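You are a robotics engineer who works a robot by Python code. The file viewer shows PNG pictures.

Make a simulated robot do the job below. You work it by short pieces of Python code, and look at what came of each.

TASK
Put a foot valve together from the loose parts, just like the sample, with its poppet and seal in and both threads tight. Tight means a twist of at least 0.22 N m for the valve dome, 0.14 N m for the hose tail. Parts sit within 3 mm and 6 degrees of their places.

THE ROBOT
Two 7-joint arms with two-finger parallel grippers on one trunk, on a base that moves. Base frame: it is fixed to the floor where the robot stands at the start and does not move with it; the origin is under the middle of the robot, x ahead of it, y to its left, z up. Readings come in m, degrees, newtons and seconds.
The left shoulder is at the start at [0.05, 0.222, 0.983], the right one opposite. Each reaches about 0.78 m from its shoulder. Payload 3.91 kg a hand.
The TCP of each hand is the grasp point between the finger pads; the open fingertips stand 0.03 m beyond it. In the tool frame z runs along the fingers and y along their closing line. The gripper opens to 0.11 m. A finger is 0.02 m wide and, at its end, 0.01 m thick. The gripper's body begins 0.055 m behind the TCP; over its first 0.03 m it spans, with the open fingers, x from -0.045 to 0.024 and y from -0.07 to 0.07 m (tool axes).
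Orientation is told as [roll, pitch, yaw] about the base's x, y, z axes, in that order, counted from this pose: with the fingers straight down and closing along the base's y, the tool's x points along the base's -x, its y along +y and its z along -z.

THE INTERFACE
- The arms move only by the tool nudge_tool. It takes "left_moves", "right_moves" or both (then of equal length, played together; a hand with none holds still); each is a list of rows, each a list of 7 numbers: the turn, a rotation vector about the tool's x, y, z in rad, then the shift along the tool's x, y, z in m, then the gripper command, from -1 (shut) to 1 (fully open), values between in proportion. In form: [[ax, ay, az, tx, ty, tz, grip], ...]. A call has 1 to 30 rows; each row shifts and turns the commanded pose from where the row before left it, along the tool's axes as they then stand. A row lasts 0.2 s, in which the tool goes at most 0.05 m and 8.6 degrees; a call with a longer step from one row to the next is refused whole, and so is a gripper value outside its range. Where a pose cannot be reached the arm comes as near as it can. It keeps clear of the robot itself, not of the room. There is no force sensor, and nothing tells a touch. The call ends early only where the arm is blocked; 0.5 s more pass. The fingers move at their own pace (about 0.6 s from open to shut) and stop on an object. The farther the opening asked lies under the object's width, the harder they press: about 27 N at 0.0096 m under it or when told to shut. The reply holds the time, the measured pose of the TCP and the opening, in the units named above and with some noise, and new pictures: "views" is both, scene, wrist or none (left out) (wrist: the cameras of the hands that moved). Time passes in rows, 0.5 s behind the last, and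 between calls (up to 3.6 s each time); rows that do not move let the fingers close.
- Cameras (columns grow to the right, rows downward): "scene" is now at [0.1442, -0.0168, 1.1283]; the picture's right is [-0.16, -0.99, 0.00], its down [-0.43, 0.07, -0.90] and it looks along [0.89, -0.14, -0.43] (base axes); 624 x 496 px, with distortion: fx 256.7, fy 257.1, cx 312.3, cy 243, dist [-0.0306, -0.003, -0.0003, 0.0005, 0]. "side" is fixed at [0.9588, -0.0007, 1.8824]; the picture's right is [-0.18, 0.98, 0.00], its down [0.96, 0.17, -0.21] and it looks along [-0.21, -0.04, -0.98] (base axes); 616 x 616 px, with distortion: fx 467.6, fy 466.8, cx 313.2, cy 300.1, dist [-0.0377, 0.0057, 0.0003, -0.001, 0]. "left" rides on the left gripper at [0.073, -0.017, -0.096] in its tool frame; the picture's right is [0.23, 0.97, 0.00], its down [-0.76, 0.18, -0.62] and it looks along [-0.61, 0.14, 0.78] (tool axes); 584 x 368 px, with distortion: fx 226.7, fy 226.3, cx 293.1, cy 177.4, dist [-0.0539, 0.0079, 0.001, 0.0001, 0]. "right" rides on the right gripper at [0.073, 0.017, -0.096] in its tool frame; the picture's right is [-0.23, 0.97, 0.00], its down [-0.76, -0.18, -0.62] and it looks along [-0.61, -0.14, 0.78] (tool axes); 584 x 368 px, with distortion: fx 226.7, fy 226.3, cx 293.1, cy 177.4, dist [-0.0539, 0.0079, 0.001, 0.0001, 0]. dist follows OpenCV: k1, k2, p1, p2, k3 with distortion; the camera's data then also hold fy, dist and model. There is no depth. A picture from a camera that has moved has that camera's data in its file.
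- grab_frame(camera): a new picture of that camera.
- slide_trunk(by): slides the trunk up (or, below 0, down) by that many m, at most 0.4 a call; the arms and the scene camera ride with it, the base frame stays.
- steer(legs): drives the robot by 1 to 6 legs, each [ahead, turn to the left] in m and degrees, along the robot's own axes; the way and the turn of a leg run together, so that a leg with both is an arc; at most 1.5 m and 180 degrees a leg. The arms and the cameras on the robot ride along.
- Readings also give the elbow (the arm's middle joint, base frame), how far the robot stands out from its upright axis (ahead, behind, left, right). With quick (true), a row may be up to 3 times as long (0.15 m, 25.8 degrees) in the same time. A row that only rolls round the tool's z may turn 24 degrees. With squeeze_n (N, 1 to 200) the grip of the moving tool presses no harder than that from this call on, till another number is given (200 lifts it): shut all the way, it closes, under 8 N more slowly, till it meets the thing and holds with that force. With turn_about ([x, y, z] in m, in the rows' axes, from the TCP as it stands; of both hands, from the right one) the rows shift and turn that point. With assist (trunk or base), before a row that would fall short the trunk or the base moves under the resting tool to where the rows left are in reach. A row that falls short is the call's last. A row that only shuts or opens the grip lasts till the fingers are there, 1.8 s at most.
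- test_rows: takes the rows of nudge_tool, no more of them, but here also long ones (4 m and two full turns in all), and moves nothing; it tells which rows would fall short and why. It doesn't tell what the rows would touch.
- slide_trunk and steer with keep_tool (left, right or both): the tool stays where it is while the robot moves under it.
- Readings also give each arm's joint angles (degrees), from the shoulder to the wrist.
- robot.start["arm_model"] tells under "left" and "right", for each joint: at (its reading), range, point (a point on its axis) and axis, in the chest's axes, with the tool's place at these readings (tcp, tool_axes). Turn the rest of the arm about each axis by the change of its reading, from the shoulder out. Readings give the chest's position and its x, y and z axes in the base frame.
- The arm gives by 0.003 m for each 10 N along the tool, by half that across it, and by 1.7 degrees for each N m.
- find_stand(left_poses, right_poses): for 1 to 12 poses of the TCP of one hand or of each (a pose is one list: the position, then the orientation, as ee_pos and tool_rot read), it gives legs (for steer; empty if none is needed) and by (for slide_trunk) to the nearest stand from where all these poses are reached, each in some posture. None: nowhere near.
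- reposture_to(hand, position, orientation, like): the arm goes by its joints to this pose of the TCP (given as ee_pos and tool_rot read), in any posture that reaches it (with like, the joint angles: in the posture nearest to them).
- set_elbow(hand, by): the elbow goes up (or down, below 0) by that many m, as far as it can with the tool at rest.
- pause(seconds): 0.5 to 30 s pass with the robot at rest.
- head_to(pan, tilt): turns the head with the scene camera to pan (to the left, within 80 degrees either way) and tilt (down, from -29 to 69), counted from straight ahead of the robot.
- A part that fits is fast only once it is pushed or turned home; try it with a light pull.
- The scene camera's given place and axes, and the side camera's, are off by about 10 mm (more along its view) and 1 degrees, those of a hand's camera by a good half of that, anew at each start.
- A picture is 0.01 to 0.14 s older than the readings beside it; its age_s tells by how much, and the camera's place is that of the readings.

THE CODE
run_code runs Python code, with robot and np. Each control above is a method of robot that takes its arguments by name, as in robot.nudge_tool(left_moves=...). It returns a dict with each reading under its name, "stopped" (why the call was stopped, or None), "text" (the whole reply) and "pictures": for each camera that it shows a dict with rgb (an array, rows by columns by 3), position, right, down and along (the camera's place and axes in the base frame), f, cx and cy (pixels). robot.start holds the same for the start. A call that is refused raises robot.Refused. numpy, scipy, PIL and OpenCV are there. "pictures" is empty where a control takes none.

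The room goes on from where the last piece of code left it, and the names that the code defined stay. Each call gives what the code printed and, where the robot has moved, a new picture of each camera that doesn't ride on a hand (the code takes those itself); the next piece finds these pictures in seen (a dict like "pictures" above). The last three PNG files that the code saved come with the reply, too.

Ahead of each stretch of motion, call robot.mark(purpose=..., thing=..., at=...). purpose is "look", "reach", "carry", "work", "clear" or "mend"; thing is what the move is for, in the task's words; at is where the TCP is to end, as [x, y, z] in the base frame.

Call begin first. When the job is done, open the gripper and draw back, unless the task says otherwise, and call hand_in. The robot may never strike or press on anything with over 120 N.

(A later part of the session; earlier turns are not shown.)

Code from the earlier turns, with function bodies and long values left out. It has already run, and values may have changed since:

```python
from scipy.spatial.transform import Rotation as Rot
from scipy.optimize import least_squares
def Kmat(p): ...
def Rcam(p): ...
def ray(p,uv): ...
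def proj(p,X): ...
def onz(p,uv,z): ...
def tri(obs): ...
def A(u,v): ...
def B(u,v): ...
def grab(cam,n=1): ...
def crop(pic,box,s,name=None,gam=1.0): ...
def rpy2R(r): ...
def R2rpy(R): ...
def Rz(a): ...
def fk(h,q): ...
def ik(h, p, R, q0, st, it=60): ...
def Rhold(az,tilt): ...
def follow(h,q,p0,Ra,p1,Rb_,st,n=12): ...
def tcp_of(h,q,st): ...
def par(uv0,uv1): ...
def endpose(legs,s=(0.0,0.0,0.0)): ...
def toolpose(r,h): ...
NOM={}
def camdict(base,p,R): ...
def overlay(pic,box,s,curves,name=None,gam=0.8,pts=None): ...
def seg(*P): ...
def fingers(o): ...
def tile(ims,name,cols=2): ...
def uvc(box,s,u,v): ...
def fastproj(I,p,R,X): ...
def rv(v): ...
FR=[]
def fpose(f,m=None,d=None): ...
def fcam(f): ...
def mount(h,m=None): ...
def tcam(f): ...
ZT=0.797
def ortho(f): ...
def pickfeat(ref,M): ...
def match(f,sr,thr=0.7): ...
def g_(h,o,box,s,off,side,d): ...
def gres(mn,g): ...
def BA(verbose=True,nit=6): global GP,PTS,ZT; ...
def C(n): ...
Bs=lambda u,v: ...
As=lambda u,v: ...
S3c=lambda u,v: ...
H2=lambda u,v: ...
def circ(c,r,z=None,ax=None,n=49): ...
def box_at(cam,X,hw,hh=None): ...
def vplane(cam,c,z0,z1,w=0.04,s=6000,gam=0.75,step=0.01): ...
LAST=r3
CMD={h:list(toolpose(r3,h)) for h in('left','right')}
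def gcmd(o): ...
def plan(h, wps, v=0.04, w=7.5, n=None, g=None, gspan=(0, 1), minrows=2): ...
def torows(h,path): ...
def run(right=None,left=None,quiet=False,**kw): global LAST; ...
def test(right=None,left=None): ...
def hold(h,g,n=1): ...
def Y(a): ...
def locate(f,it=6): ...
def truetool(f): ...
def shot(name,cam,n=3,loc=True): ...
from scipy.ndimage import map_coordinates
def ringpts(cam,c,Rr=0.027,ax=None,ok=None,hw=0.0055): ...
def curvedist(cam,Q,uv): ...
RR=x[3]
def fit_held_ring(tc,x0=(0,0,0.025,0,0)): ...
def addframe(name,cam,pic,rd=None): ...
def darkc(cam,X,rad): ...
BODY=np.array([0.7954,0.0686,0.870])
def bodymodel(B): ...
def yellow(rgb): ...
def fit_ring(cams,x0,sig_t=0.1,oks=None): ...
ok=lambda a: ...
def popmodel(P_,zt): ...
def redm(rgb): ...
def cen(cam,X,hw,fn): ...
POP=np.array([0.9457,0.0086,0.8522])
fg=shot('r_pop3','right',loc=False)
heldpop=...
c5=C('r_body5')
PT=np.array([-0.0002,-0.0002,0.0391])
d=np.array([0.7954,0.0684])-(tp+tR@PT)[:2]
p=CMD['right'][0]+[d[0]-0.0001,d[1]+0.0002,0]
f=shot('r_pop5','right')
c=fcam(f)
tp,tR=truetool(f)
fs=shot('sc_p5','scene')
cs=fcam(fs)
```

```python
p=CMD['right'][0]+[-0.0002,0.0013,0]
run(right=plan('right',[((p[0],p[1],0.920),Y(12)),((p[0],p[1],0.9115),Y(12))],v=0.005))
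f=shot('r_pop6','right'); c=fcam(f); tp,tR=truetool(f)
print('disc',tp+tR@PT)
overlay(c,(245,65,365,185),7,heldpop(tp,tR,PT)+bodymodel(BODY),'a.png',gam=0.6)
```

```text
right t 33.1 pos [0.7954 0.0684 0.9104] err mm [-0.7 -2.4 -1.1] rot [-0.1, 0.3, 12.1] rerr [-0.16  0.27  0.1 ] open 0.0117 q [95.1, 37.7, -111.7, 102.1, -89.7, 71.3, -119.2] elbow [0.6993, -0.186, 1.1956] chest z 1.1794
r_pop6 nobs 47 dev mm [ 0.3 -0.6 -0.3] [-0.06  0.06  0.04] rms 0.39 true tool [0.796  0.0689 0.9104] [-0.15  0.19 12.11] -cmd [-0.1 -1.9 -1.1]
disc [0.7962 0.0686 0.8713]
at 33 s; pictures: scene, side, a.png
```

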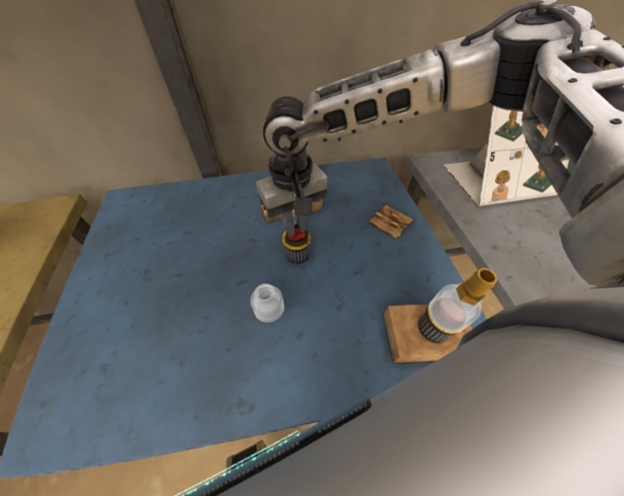

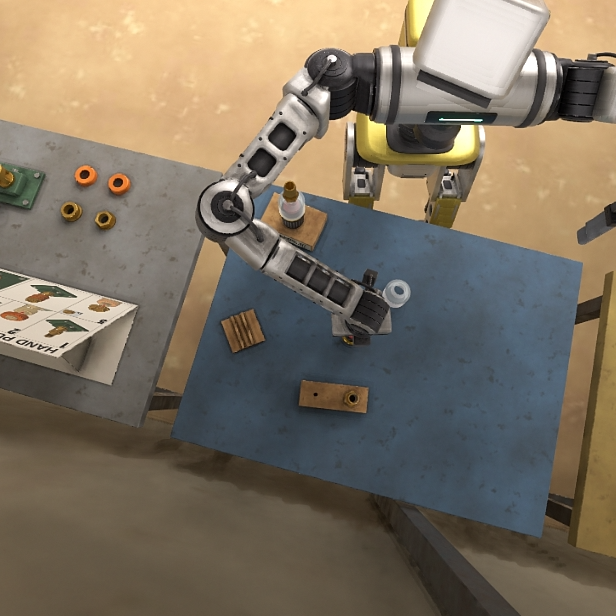

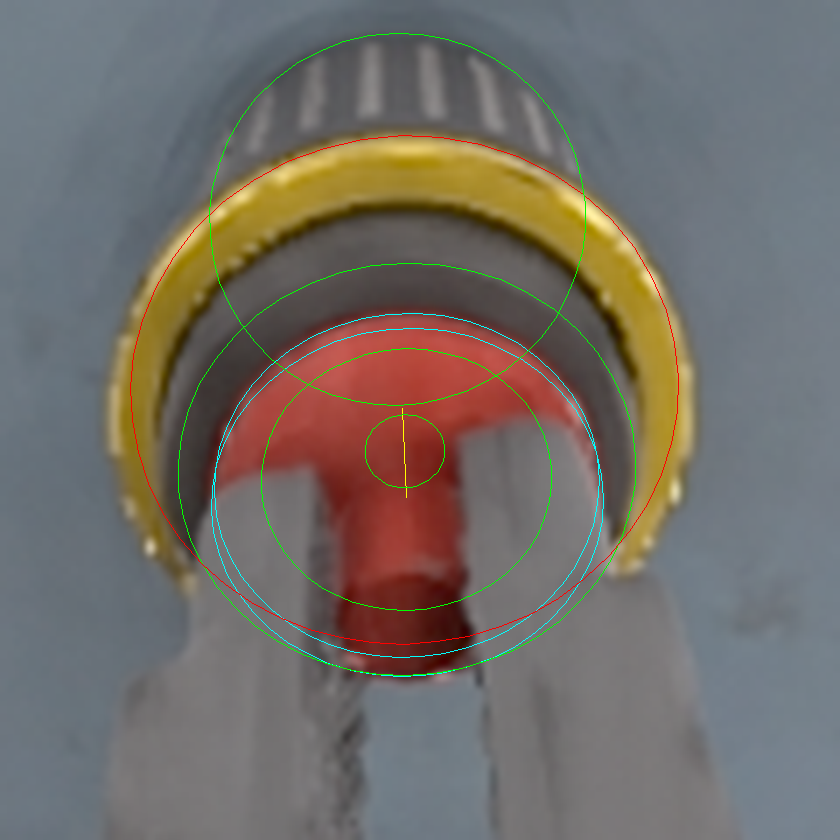

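```python
robot.mark(purpose="clear",thing="poppet",at=CMD['right'][0].tolist())
run(right=hold('right',gcmd(0.02))+hold('right',gcmd(0.036)))
f=shot('r_pop7','right'); c=fcam(f); tp,tR=truetool(f); fs=shot('sc_p7','scene'); cs=fcam(fs)
sdn=camdict(grab('side',3),*fpose(FR[0]))
overlay(c,(245,65,365,185),7,heldpop(tp,tR,PT),'a.png',gam=0.6)
def boxl(x0,x1,y0,y1,z0,z1):
    return [seg([x0,y0,z],[x1,y0,z],[x1,y1,z],[x0,y1,z],[x0,y0,z]) for z in(z0,z1)]+[seg([x,y,z0],[x,y,z1]) for x in(x0,x1) for y in(y0,y1)]
W_=lambda L,col:[(tp+q@tR.T,col) for q in L]
cur=W_(boxl(-0.024,0.024,-0.07,0.07,-0.085,-0.055),(0,255,0))+W_([np.array([NOM['right'][0]])],(255,0,0))+W_(boxl(0.058,0.088,0.002,0.032,-0.12,-0.09),(255,255,0))
tile([overlay(cs,box_at(cs,tp+[-0.03,0,0.09],60),6,cur,gam=0.6),overlay(sdn,box_at(sdn,tp+[-0.03,0,0.09],60),6,cur,gam=0.6)],'b.png')
tile([crop(cs,box_at(cs,tp+[-0.05,0,0.10],36),10,gam=0.6),crop(sdn,box_at(sdn,tp+[-0.05,0,0.10],36),10,gam=0.6)],'c.png')
```

```text
right t 34.1 pos [0.7954 0.0685 0.9104] err mm [-0.7 -2.3 -1.1] rot [-0.1, 0.3, 12.2] rerr [-0.16  0.27  0.2 ] open 0.0356 q [95.1, 37.7, -111.7, 102.1, -89.7, 71.3, -119.2] elbow [0.6993, -0.186, 1.1956] chest z 1.1794
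r_pop7 nobs 46 dev mm [ 0.2 -0.5 -0.3] [-0.07  0.04  0.02] rms 0.36 true tool [0.796  0.069  0.9104] [-0.16  0.17 12.12] -cmd [-0.1 -1.8 -1.1]
sc_p7 nobs 172 dev mm [ 0.7 -0.3 -0.6] [-0.01 -0.03 -0.01] rms 0.37
at 34 s; pictures: scene, side, a.png, b.png, c.png
```

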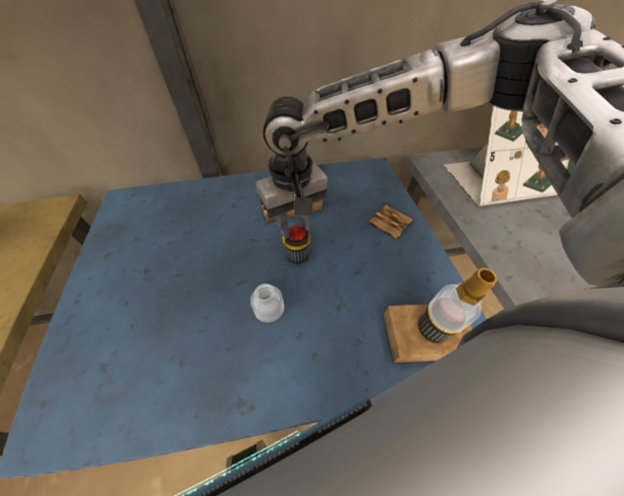

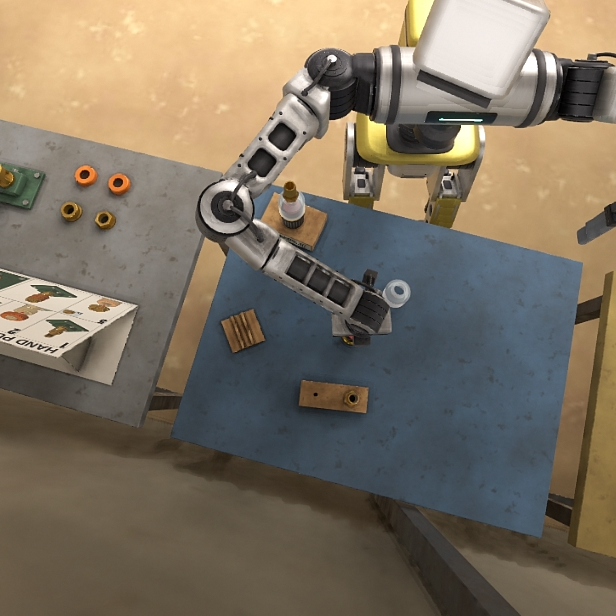

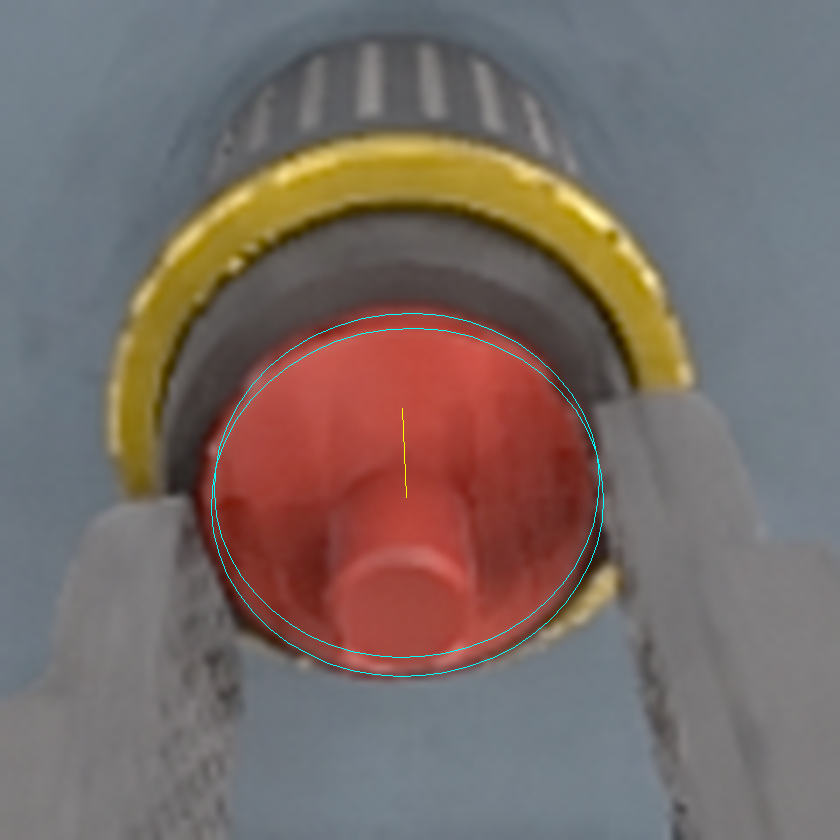

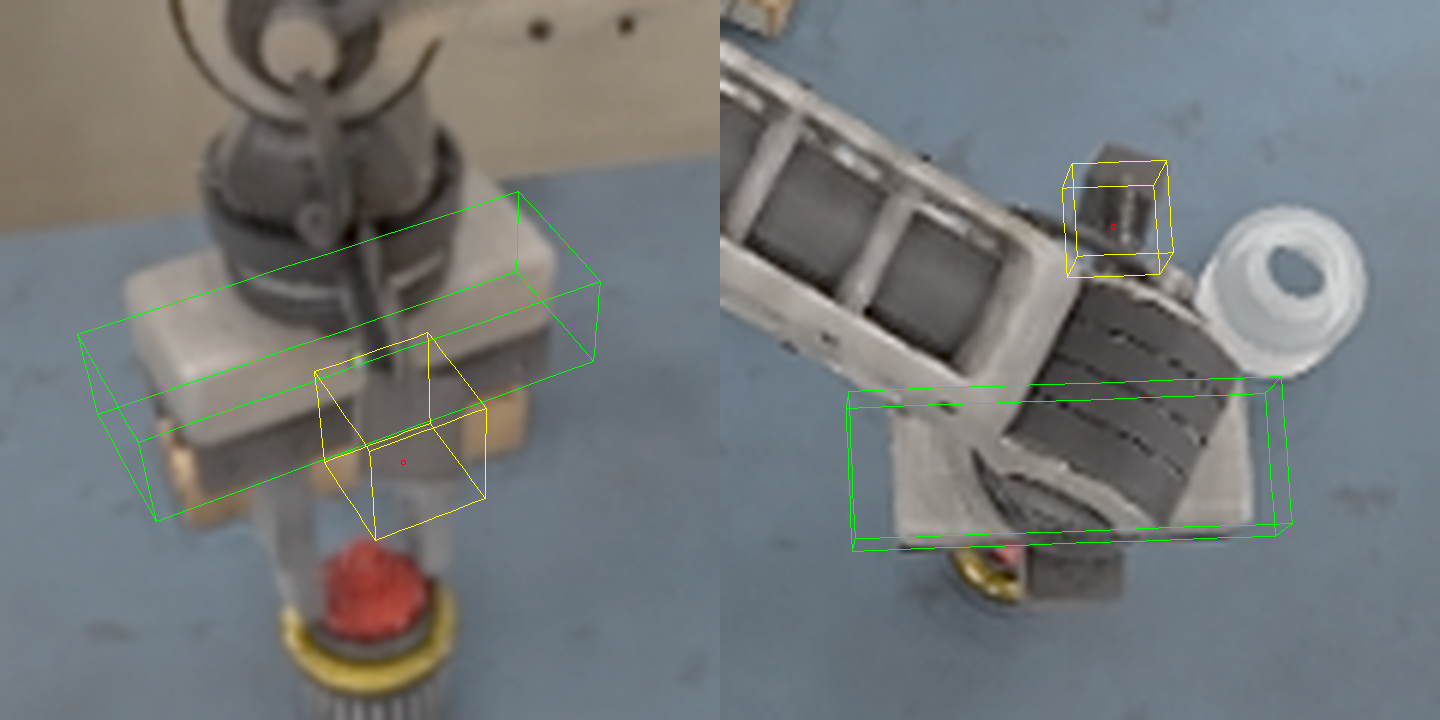

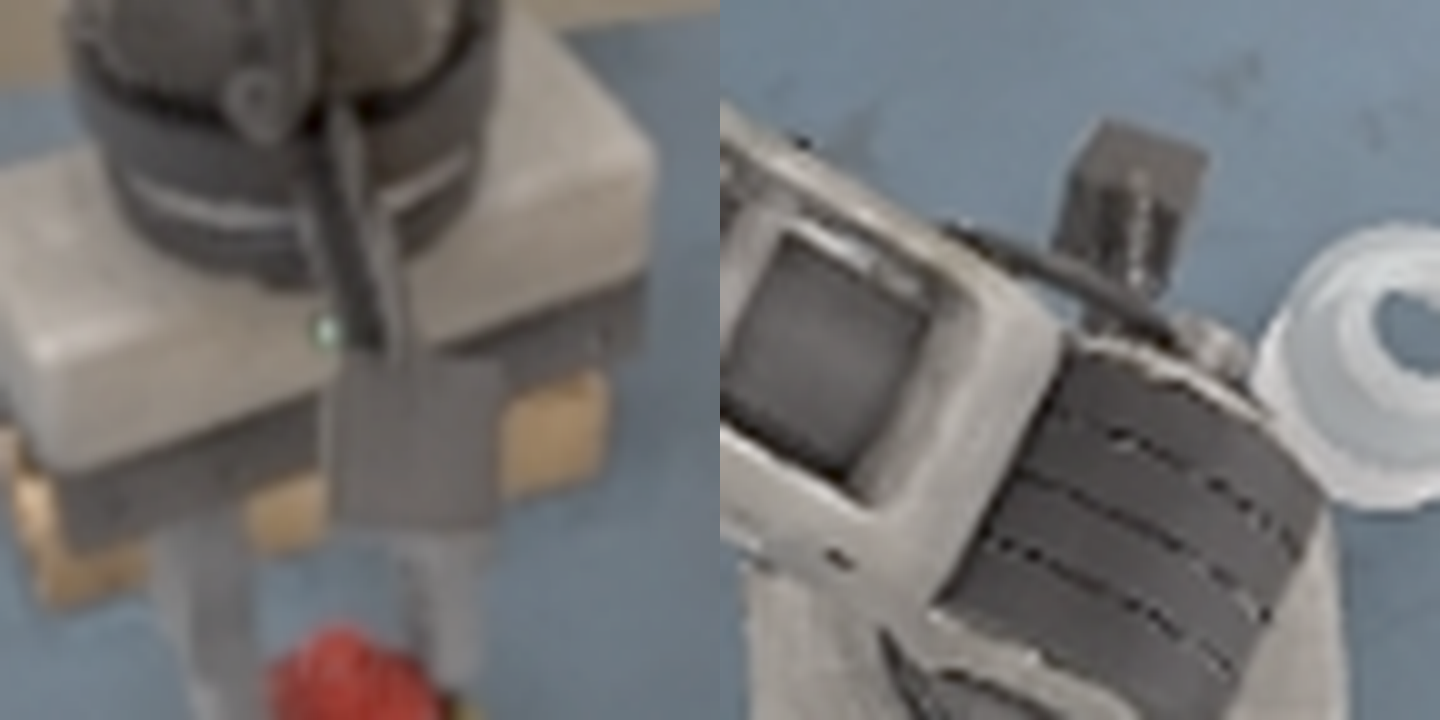

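```python
DOME=np.array([0.6858,0.1527,0.8645])
robot.mark(purpose="reach",thing="valve dome",at=[DOME[0],DOME[1],0.849])
p=CMD['right'][0]
path=plan('right',[((p[0],p[1],0.945),Y(15)),((0.735,0.115,0.955),Y(38)),((DOME[0],DOME[1]+0.0015,0.912),Y(55))],v=0.03,g=gcmd(0.086),gspan=(0.2,0.8))
test(right=path)
run(right=path)
f=shot('r_dome1','right'); c=fcam(f); tp,tR=truetool(f); fs=shot('sc_d1','scene'); cs=fcam(fs)
def domemodel(D,z0=None,ax=None):
    z0=ZT if z0 is None else z0
    return [circ(D,0.030,z=z0),(circ(D,0.030,z=z0+0.042),(255,255,0)),(circ(D,0.018,z=z0+0.067),(255,0,0)),(circ(D,0.012,z=z0+0.067),(255,0,0))]
crop(f['pic'],(0,0,584,368),2,'a.png')
overlay(c,box_at(c,DOME-[0,0,0.03],65,65),8,domemodel(DOME),'b.png',gam=1.3)
```

```text
every row is in reach
right t 37.1 pos [0.6846 0.1527 0.9111] err mm [-1.2 -1.5 -0.9] rot [-0.3, 0.3, 54.8] rerr [-0.42 -0.07 -0.2 ] open 0.0863 q [95.0, 23.6, -111.2, 116.1, -94.4, 71.2, -133.1] elbow [0.7188, -0.115, 1.1982] chest z 1.1802
r_dome1 nobs 38 dev mm [-0.3 -0.9 -0.7] [-0.16  0.02 -0.05] rms 0.62 true tool [0.6845 0.1522 0.9106] [-0.25  0.3  54.8 ] -cmd [-1.3 -2.  -1.4]
sc_d1 nobs 155 dev mm [ 0.7 -0.2 -0.7] [-0.02 -0.03 -0.01] rms 0.38
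at 37 s; pictures: scene, side, a.png, b.png
```

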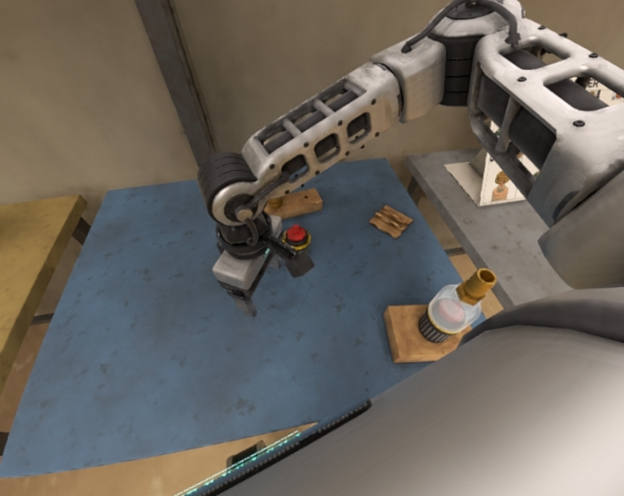

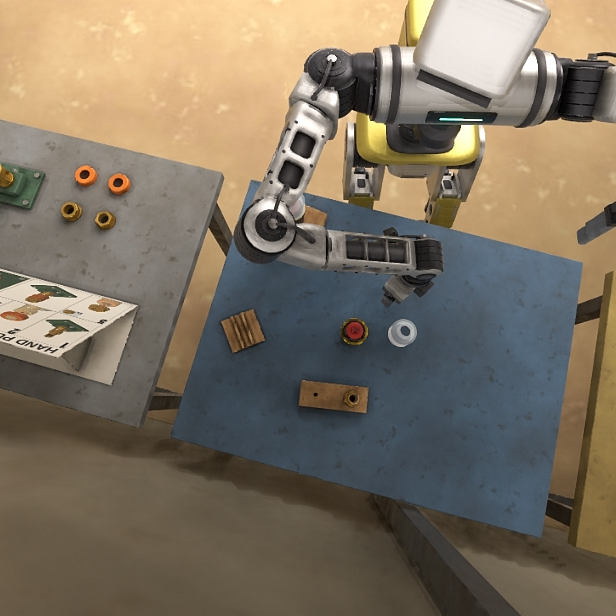

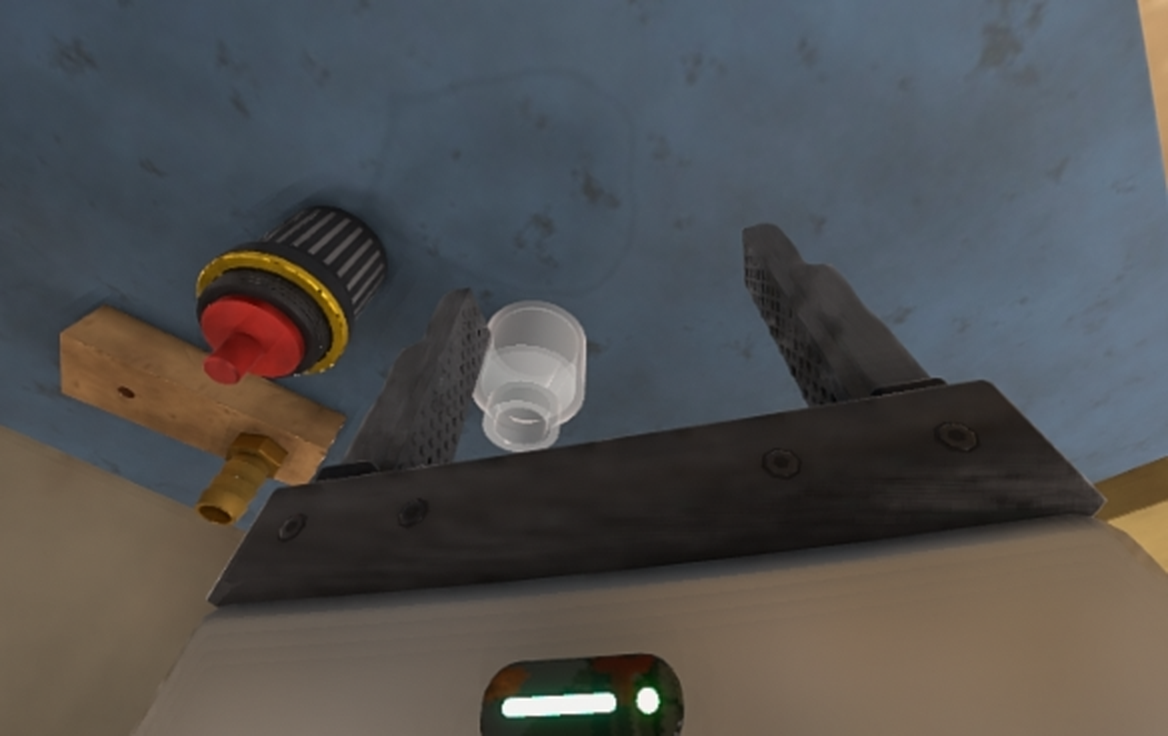

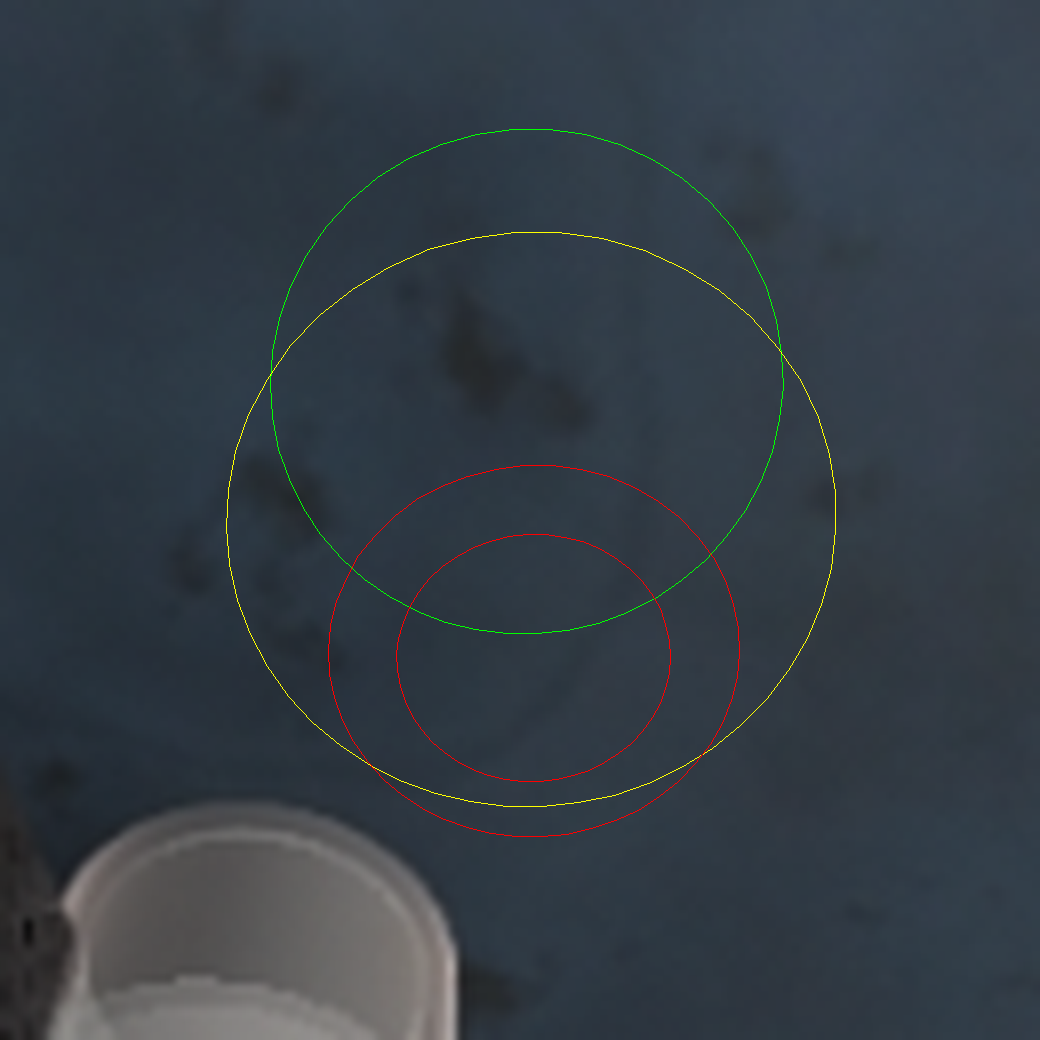

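```python
f=shot('r_dome1b','right'); c=fcam(f); sdn=camdict(grab('side',3),*fpose(FR[0]))
X,res=tri([(c,H2(520,426)),(sdn,(404.3,330.3))]); print(X,res)
D=X.copy()
tile([overlay(c,box_at(c,D-[0,0,0.03],45,45),8,domemodel(D),gam=1.0),overlay(sdn,box_at(sdn,D-[0,0,0.03],22,22),16,domemodel(D),gam=1.3),
      crop(c,box_at(c,D-[0,0,0.03],45,45),8),crop(sdn,box_at(sdn,D-[0,0,0.03],22,22),16,gam=1.3)],'a.png')
def fullmodel(B): return [circ(B,0.0185,z=ZT+0.073),circ(B,0.006,z=ZT+0.096),(circ(B,RR,z=ZT+0.060),(255,0,0)),circ(B,0.025,z=ZT)]
overlay(c,(85,90,205,200),9,fullmodel(BODY),'b.png',gam=0.6)
```

```text
r_dome1b nobs 37 dev mm [-0.3 -0.9 -0.7] [-0.16  0.01 -0.05] rms 0.58 true tool [0.6845 0.1522 0.9107] [-0.26  0.3  54.8 ] -cmd [-1.3 -2.  -1.3]
[0.7755 0.1787 0.8618] [array([-1.1, -0.6]), array([ 0.5, -0.1])]
at 37 s; pictures: a.png, b.png
```

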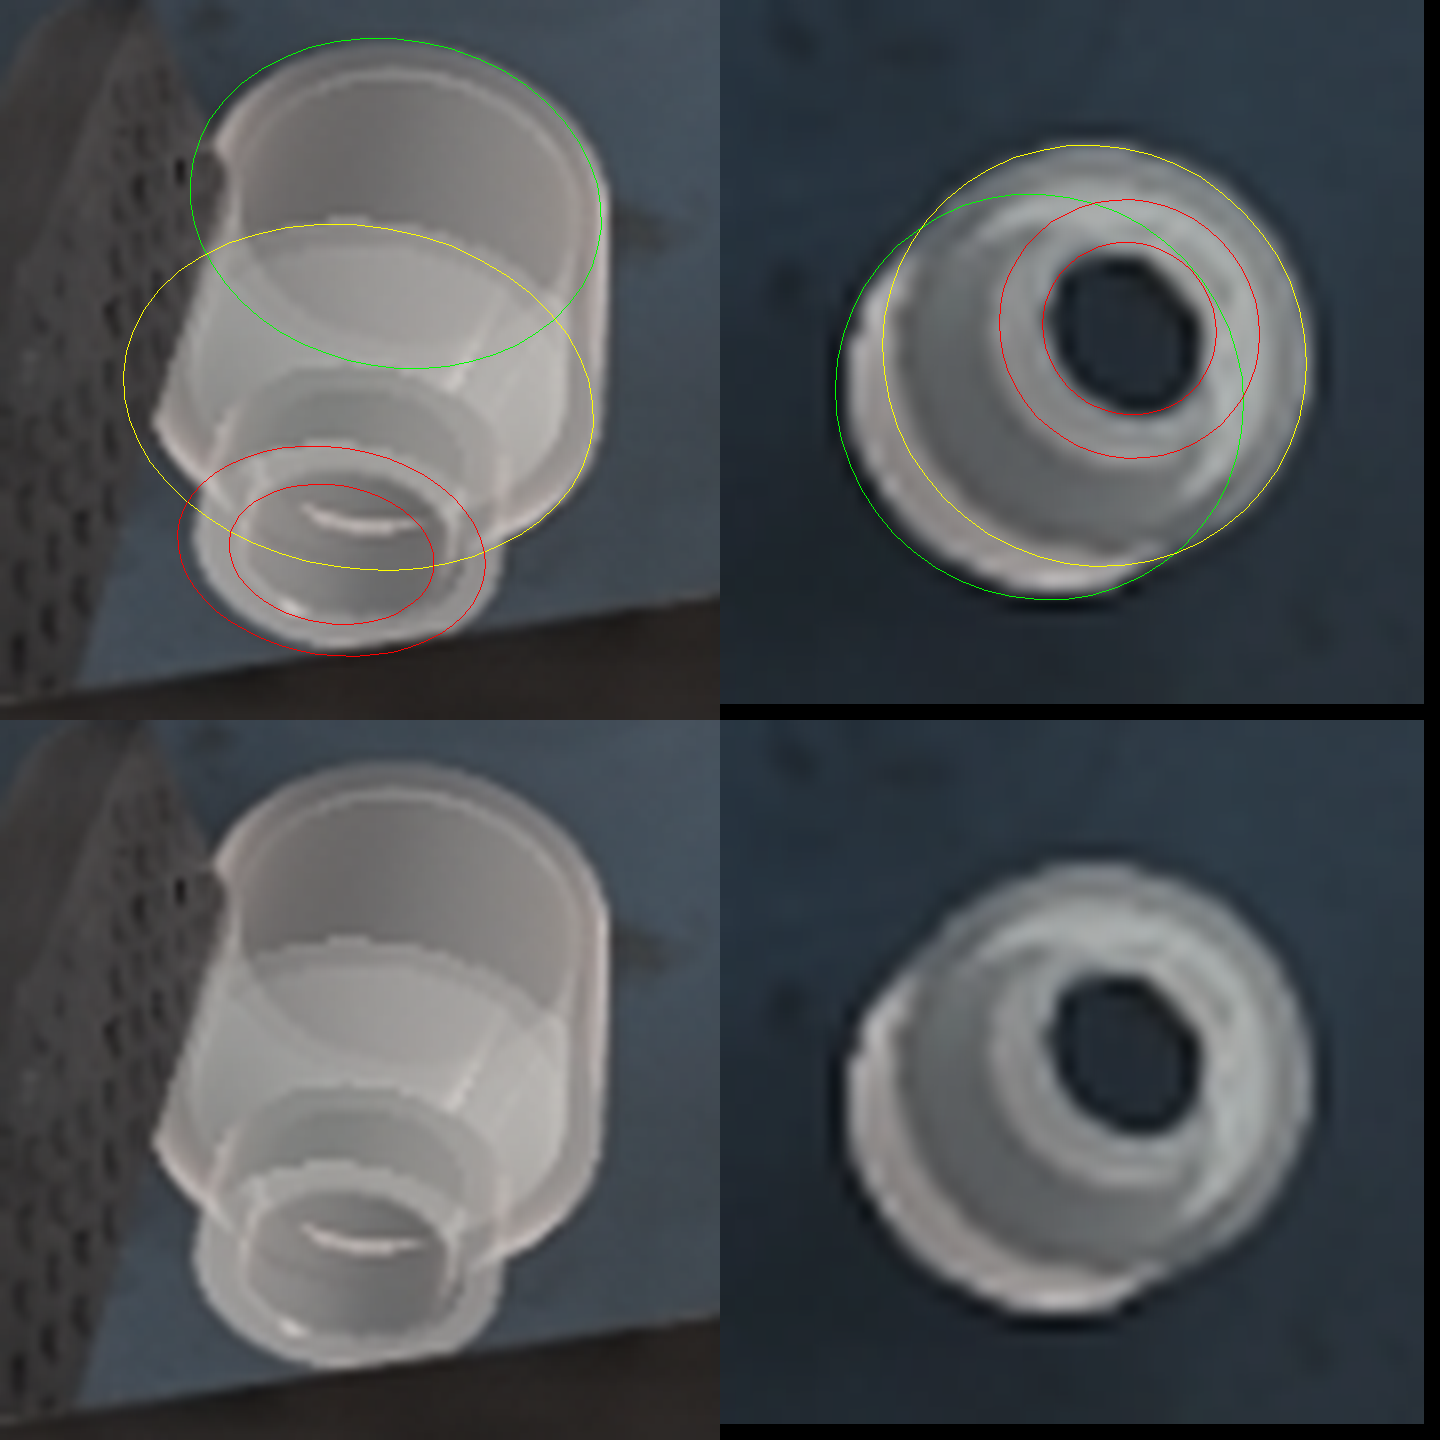

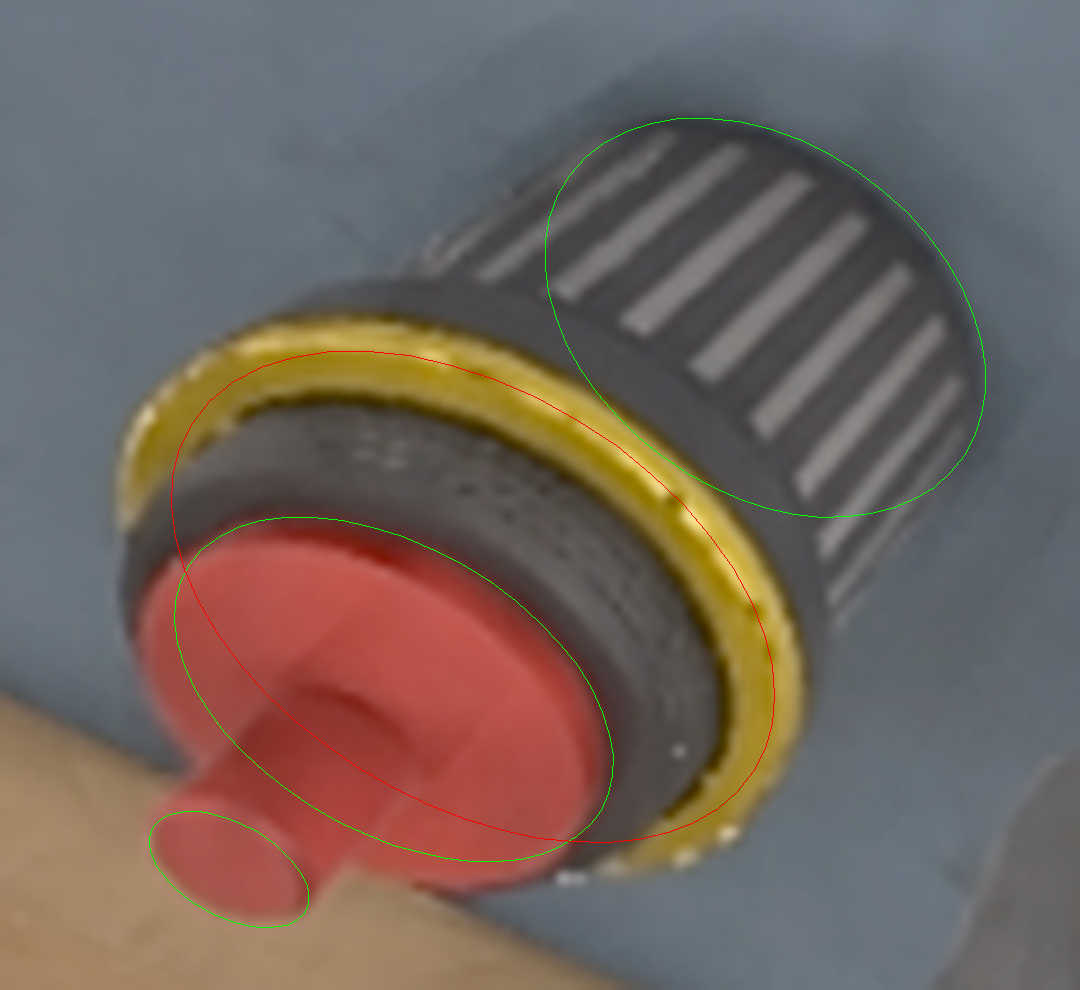

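```python
DOME=np.array([0.7752,0.1793,0.8635])
robot.mark(purpose="reach",thing="valve dome",at=[DOME[0],DOME[1],0.849])
path=plan('right',[((0.735,0.168,0.922),Y(55)),((DOME[0]+0.001,DOME[1]+0.0018,0.908),Y(55))],v=0.025)
run(right=path)
f=shot('r_dome2','right'); c=fcam(f); tp,tR=truetool(f); sdn=camdict(grab('side',3),*fpose(FR[0]))
def domemodel(D,z0=None):
    z0=ZT if z0 is None else z0
    return [circ(D,0.0295,z=z0),(circ(D,0.0295,z=z0+0.041),(255,255,0)),(circ(D,0.018,z=z0+0.066),(255,0,0)),(circ(D,0.0125,z=z0+0.066),(255,0,0))]
overlay(c,box_at(c,DOME-[0,0,0.03],65,65),8,domemodel(DOME),'b.png',gam=1.0)
```

```text
right t 38.8 pos [0.7763 0.1785 0.9057] err mm [ 0.1 -2.6 -2.3] rot [0.1, 0.1, 54.8] rerr [-0.02  0.14 -0.2 ] open 0.0863 q [92.1, 19.1, -108.5, 93.4, -88.9, 72.2, -151.7] elbow [0.726, -0.0921, 1.1813] chest z 1.1802
r_dome2 nobs 25 dev mm [-0.1 -1.5 -0.8] [-0.    0.05 -0.05] rms 0.56 true tool [0.7763 0.1778 0.906 ] [ 0.1   0.05 54.82] -cmd [ 0.1 -3.3 -2. ]
at 39 s; pictures: scene, side, b.png
```

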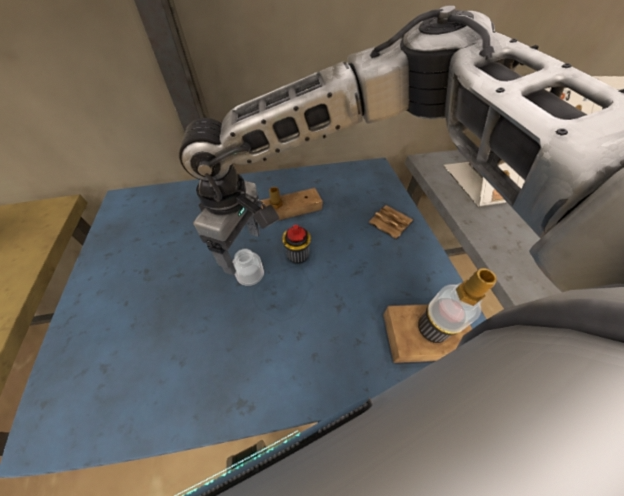

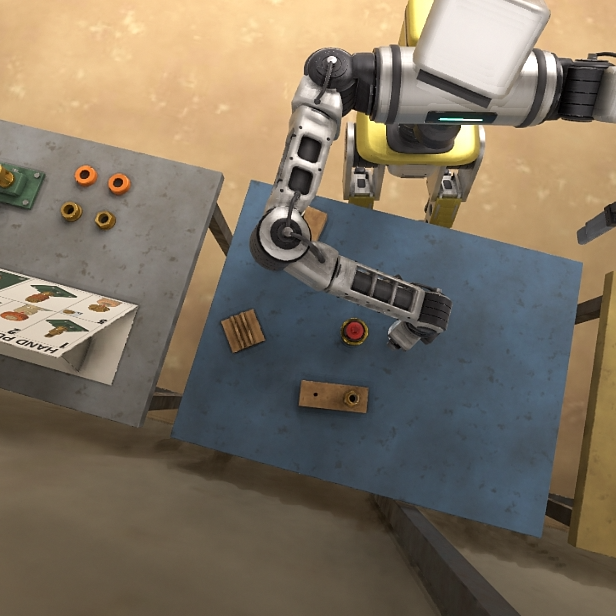

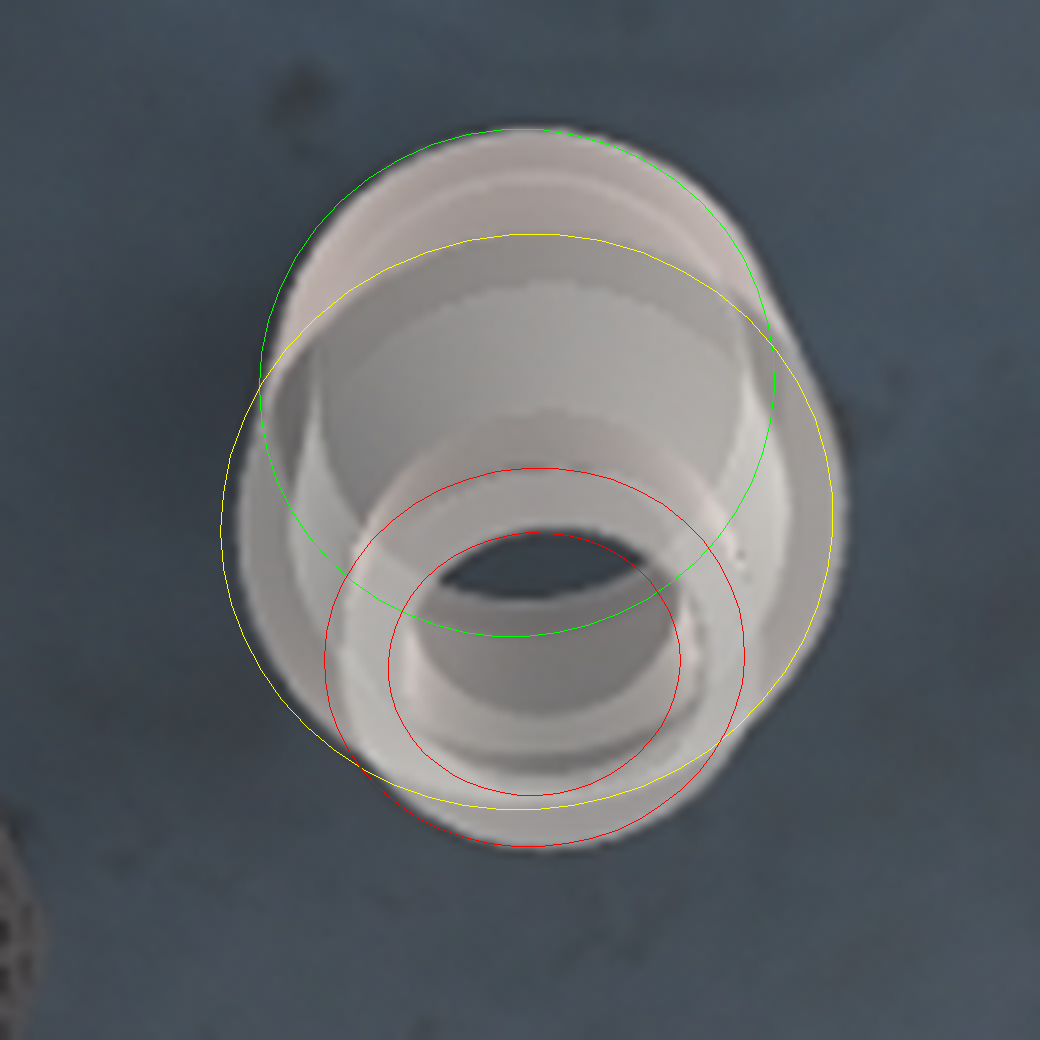

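```python
from scipy.spatial import ConvexHull
def hulls(cam,base,prof,ax=None):
    ax=np.eye(3) if ax is None else ax; Rc=Rcam(cam)
    cs_=[fastproj(cam,cam['position'],Rc,circ(np.array(base)+ax[:,2]*z,r,ax=ax,n=97)[:-1]) for r,z in prof]
    return [ConvexHull(np.vstack([a,b])) for a,b in zip(cs_[:-1],cs_[1:])]
def sdist(Hs,uv): return np.min([(uv@h.equations[:,:2].T+h.equations[:,2]).max(1) for h in Hs],0)
def siledges(cam,Hs,img,sr=3.5,mask=None,thr=8,sign=-1):
    out=[]
    for h in Hs:
        V=h.points[h.vertices]; V=np.vstack([V,V[:1]]); L=np.r_[0,np.cumsum(np.linalg.norm(np.diff(V,axis=0),axis=1))]; s=np.arange(0,L[-1],2.0)
        Q=np.c_[np.interp(s,L,V[:,0]),np.interp(s,L,V[:,1])]; k=(Q@h.equations[:,:2].T+h.equations[:,2]).argmax(1); N=h.equations[k,:2]
        keep=sdist(Hs,Q)>-0.05
        for q,n in zip(Q[keep],N[keep]):
            if mask is not None and not mask(q): continue
            t=np.arange(-sr-1,sr+1.01,0.25); pp=q+t[:,None]*n; v=map_coordinates(img,[pp[:,1],pp[:,0]],order=1); g=sign*(v[4:]-v[:-4]); g=np.abs(v[4:]-v[:-4]) if sign==0 else g; i=g.argmax()
            if g[i]<thr or i<3 or i>len(g)-4: continue
            w=np.clip(g[i-3:i+4]-0.5*g[i],0,None); out.append(q+n*(w@t[2:-2][i-3:i+4]/w.sum()))
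    return np.array(out)
def redch(cam): return cam['rgb'][...,0].astype(float)
def dprof(s): return [(s[0],0),(s[0],s[1]),(s[2],s[3]-0.012),(s[2],s[3])]
cams=[c,C('r_dome1b')]; masks=[None,lambda q:q[0]>250 and q[1]<218]
x=np.array([0.7745,0.180,0.0295,0.041,0.018,0.066])
for it in range(3):
    E=[siledges(cc,hulls(cc,[x[0],x[1],ZT],dprof(x[2:])),redch(cc),mask=m) for cc,m in zip(cams,masks)]
    s=least_squares(lambda x:np.concatenate([sdist(hulls(cc,[x[0],x[1],ZT],dprof(x[2:])),e) for cc,e in zip(cams,E)]),x,loss='soft_l1',f_scale=0.3,x_scale=1e-3,diff_step=1e-5); x=s.x
print(x,[len(e) for e in E],np.std(s.fun))
DS=x[2:].copy(); DOME=np.array([x[0],x[1],ZT+x[5]])
print('dome - tool',DOME-tp)
```

```text
[0.7741 0.1802 0.0293 0.0409 0.0179 0.0669] [177, 65] 0.32063701535524475
dome - tool [-0.0021  0.0024 -0.0416]
at 39 s; pictures: none, as the robot has not moved
```

```python
p=CMD['right'][0]+[-0.0021,0.0024,0]
run(right=plan('right',[((p[0],p[1],0.885),Y(55)),((p[0],p[1],0.851),Y(55))],v=0.016,g=gcmd(0.073),gspan=(0.4,1)))
f=shot('r_dome3','right'); c=fcam(f); tp,tR=truetool(f); tc=tcam(f)
FLIP=np.diag([1.,-1,-1])
def fit_held_dome(tc,x0,mask=None,tilt=0.01,img=None,sign=-1):
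    x=np.array(x0,float); H=lambda x:hulls(tc,x[:3],dprof(DS),rv([x[3],x[4],0])@FLIP)
    for it in range(3):
        E=siledges(tc,H(x),redch(tc) if img is None else img,mask=mask,sign=sign)
        s=least_squares(lambda y:np.r_[sdist(H(y-1),E)/0.3,(y[3:]-1)/tilt],x+1,loss='soft_l1',x_scale=[1e-3]*3+[0.02]*2,diff_step=1e-5); x=s.x-1
    print('dome base in tool',x[:3],np.degrees(x[3:]),len(E),np.std(s.fun).round(2)); return x
b=tR.T@(np.array([DOME[0],DOME[1],ZT])-tp); print('expected',b)
xd=fit_held_dome(tc,np.r_[b,0,0],mask=lambda q:q[1]<205)
def heldd(x): 
    ax=rv([x[3],x[4],0])@FLIP; return [circ(x[:3]+ax[:,2]*z,r,ax=ax) for r,z in [dprof(DS)[i] for i in(0,1,3)]]
overlay(tc,(215,70,395,240),6,heldd(xd),'b.png',gam=1.0)
```

```text
right t 40.3 pos [0.7737 0.1819 0.8495] err mm [-0.4 -1.6 -1.5] rot [0.0, 0.2, 54.8] rerr [-0.16  0.12 -0.2 ] open 0.0728 q [85.9, 16.5, -111.5, 89.0, -93.7, 67.5, -151.5] elbow [0.7231, -0.0773, 1.1511] chest z 1.1802
r_dome3 nobs 11 dev mm [ 0.2 -1.4 -0.5] [-0.1   0.04 -0.17] rms 0.48 true tool [0.7738 0.1808 0.8497] [-0.01  0.19 54.7 ] -cmd [-0.3 -2.7 -1.3]
expected [ 0.0002 -0.0006  0.0522]
dome base in tool [ 0.0005 -0.0008  0.0521] [ 0.1485 -0.5372] 206 0.39
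at 40 s; pictures: scene, side, b.png
```

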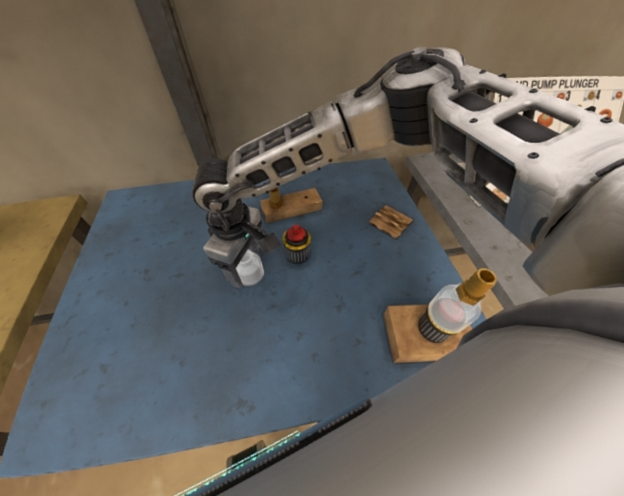

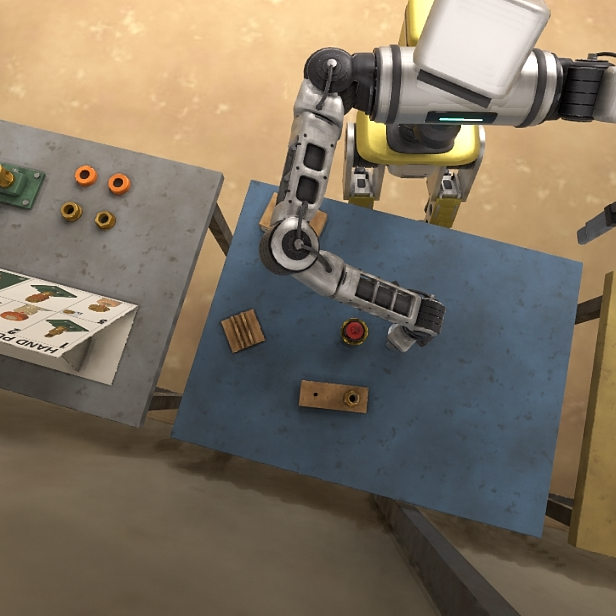

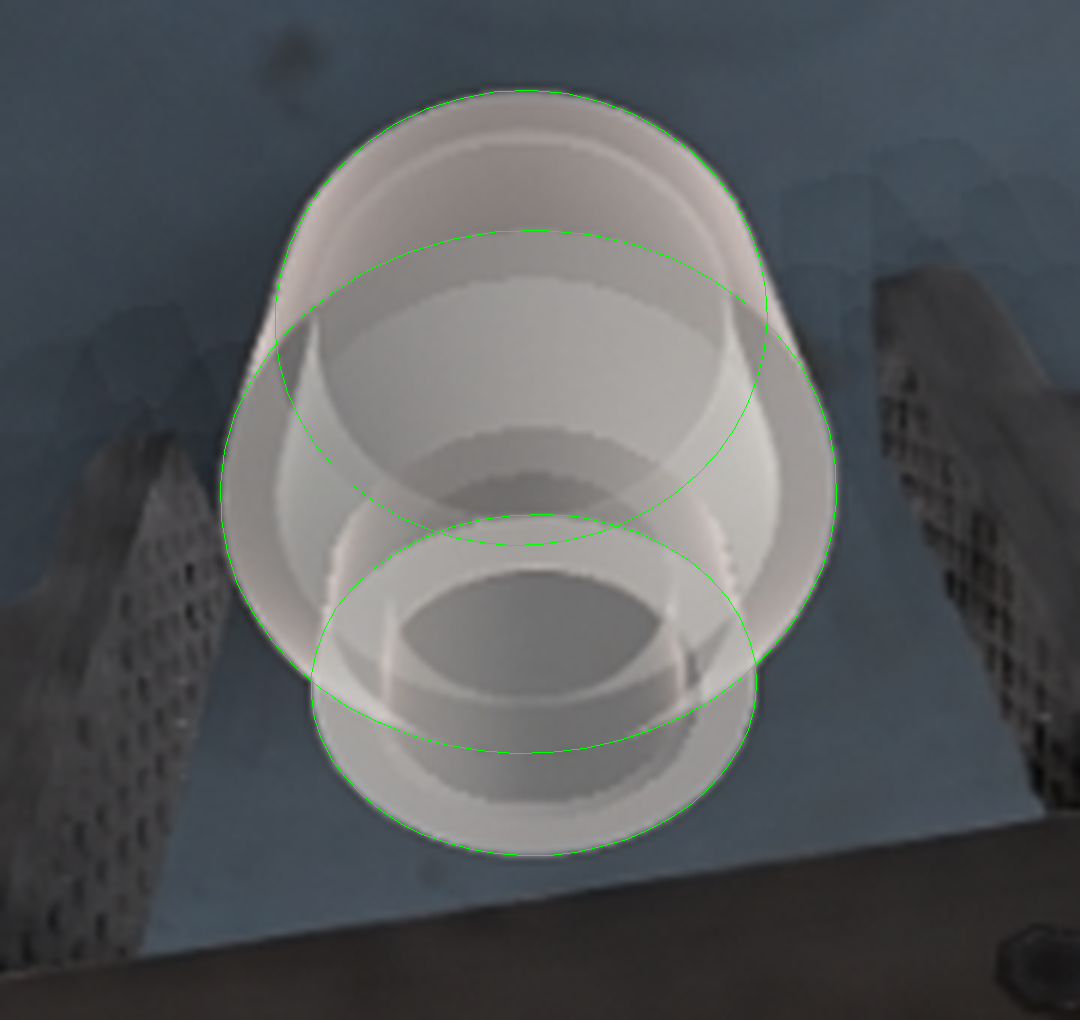

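```python
p=CMD['right'][0].copy()
run(right=[(p,Y(55),gcmd(0.065))]+[(p,Y(55),-1.0)]*3,squeeze_n=16)
f=shot('r_dome4','right',loc=False); tc=tcam(f); xd=fit_held_dome(tc,xd,mask=lambda q:q[1]<205)
RH=Rhold(-65,18); HOLD=np.array([BODY[0],BODY[1],ZT+0.029])-0.018*RH[:,2]; hz=np.array([RH[0,2],RH[1,2],0]); hz/=np.linalg.norm(hz)
PRE=HOLD-0.065*hz+[0,0,0.02]; print(HOLD,PRE)
R_0=CMD['left'][1]; rvv=Rot.from_matrix(RH@R_0.T).as_rotvec(); print(np.degrees(np.linalg.norm(rvv)))
lpath=plan('left',[((0.70,0.30,1.02),rv(rvv*0.72)@R_0),((0.742,0.195,0.885),RH),(PRE,RH)],v=0.04,g=gcmd(0.08),gspan=(0.2,0.8))
rpath=plan('right',[((p[0],p[1],0.90),Y(55)),((p[0]+0.003,p[1]-0.02,0.96),Y(55)),((BODY[0]+0.0005,BODY[1]+0.002,0.968),Y(55))],v=0.028)
print(len(lpath),len(rpath))
test(right=rpath+[rpath[-1]]*(len(lpath)-len(rpath)),left=lpath)
st=(0.3421,0.1504,9.3,1.18); q=np.array(LAST['left_joint angles'])
for pp,RRr,g in lpath:
    q,e,pts=ik('left',pp,RRr,q,st); print(pp.round(3),q.round(0),round(e,4),pts[3].round(2))
```

```text
right t 41.9 pos [0.7735 0.1817 0.8496] err mm [-0.6 -1.8 -1.4] rot [0.0, 0.2, 54.8] rerr [-0.16  0.12 -0.2 ] open 0.0582 q [86.0, 16.5, -111.5, 89.1, -93.6, 67.6, -151.5] elbow [0.7231, -0.0773, 1.1511] chest z 1.1802
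dome base in tool [ 0.0005 -0.0004  0.0519] [ 0.1422 -0.6196] 207 0.43
[0.7882 0.0841 0.8321] [0.7607 0.143  0.8521]
121.43304399019196
21 10
every row is in reach
[0.666 0.392 1.299] [ 137.   40.  -94.   91.  131. -114.   61.] 0.0 [0.49 0.58 1.36]
[0.666 0.39  1.281] [ 136.   43.  -95.   93.  133. -111.   65.] 0.0 [0.49 0.59 1.35]
[0.667 0.388 1.261] [ 134.   45.  -96.   96.  134. -107.   70.] 0.0 [0.48 0.6  1.33]
[0.669 0.384 1.24 ] [ 132.   48.  -97.   98.  136. -102.   75.] 0.0 [0.48 0.61 1.32]
[0.671 0.379 1.219] [129.  50. -99. 101. 137. -97.  79.] 0.0 [0.48 0.62 1.31]
[0.673 0.372 1.197] [ 127.   52. -100.  104.  137.  -91.   82.] 0.0 [0.48 0.62 1.29]
[0.676 0.365 1.175] [ 124.   55. -101.  106.  138.  -85.   86.] 0.0 [0.47 0.63 1.28]
[0.679 0.357 1.153] [ 121.   57. -103.  109.  138.  -79.   89.] 0.0 [0.47 0.64 1.27]
[0.682 0.348 1.129] [ 118.   58. -104.  111.  138.  -72.   91.] 0.0 [0.47 0.64 1.26]
[0.686 0.338 1.106] [ 114.   59. -106.  113.  137.  -65.   94.] 0.0 [0.47 0.65 1.24]
[0.689 0.328 1.082] [ 110.   60. -108.  115.  137.  -57.   95.] 0.0 [0.47 0.65 1.23]
[0.693 0.317 1.058] [ 106.   61. -109.  117.  137.  -50.   97.] 0.0 [0.47 0.65 1.22]
[0.698 0.306 1.033] [ 102.   60. -111.  117.  138.  -42.   97.] 0.0 [0.48 0.65 1.21]
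[0.702 0.294 1.008] [  96.   59. -111.  118.  139.  -34.   97.] 0.0 [0.48 0.65 1.19]
[0.709 0.277 0.98 ] [  89.   57. -111.  117.  141.  -25.   95.] 0.0 [0.49 0.64 1.17]
[0.717 0.257 0.951] [  81.   53. -109.  115.  144.  -17.   93.] 0.0001 [0.51 0.63 1.14]
[0.727 0.233 0.923] [  71.   49. -104.  111.  147.  -11.   90.] 0.0001 [0.52 0.62 1.11]
[0.737 0.208 0.897] [ 61.  44. -98. 107. 149.  -6.  87.] 0.0001 [0.52 0.6  1.07]
[0.747 0.182 0.875] [ 54.  38. -94. 102. 149.  -4.  86.] 0.0 [0.53 0.58 1.03]
[0.756 0.156 0.859] [ 52.  32. -94.  96. 148.  -3.  85.] 0.0 [0.54 0.55 1.02]
[0.761 0.143 0.852] [ 52.  29. -93.  93. 148.  -3.  85.] 0.0 [0.54 0.54 1.01]
at 42 s; pictures: scene, side
```

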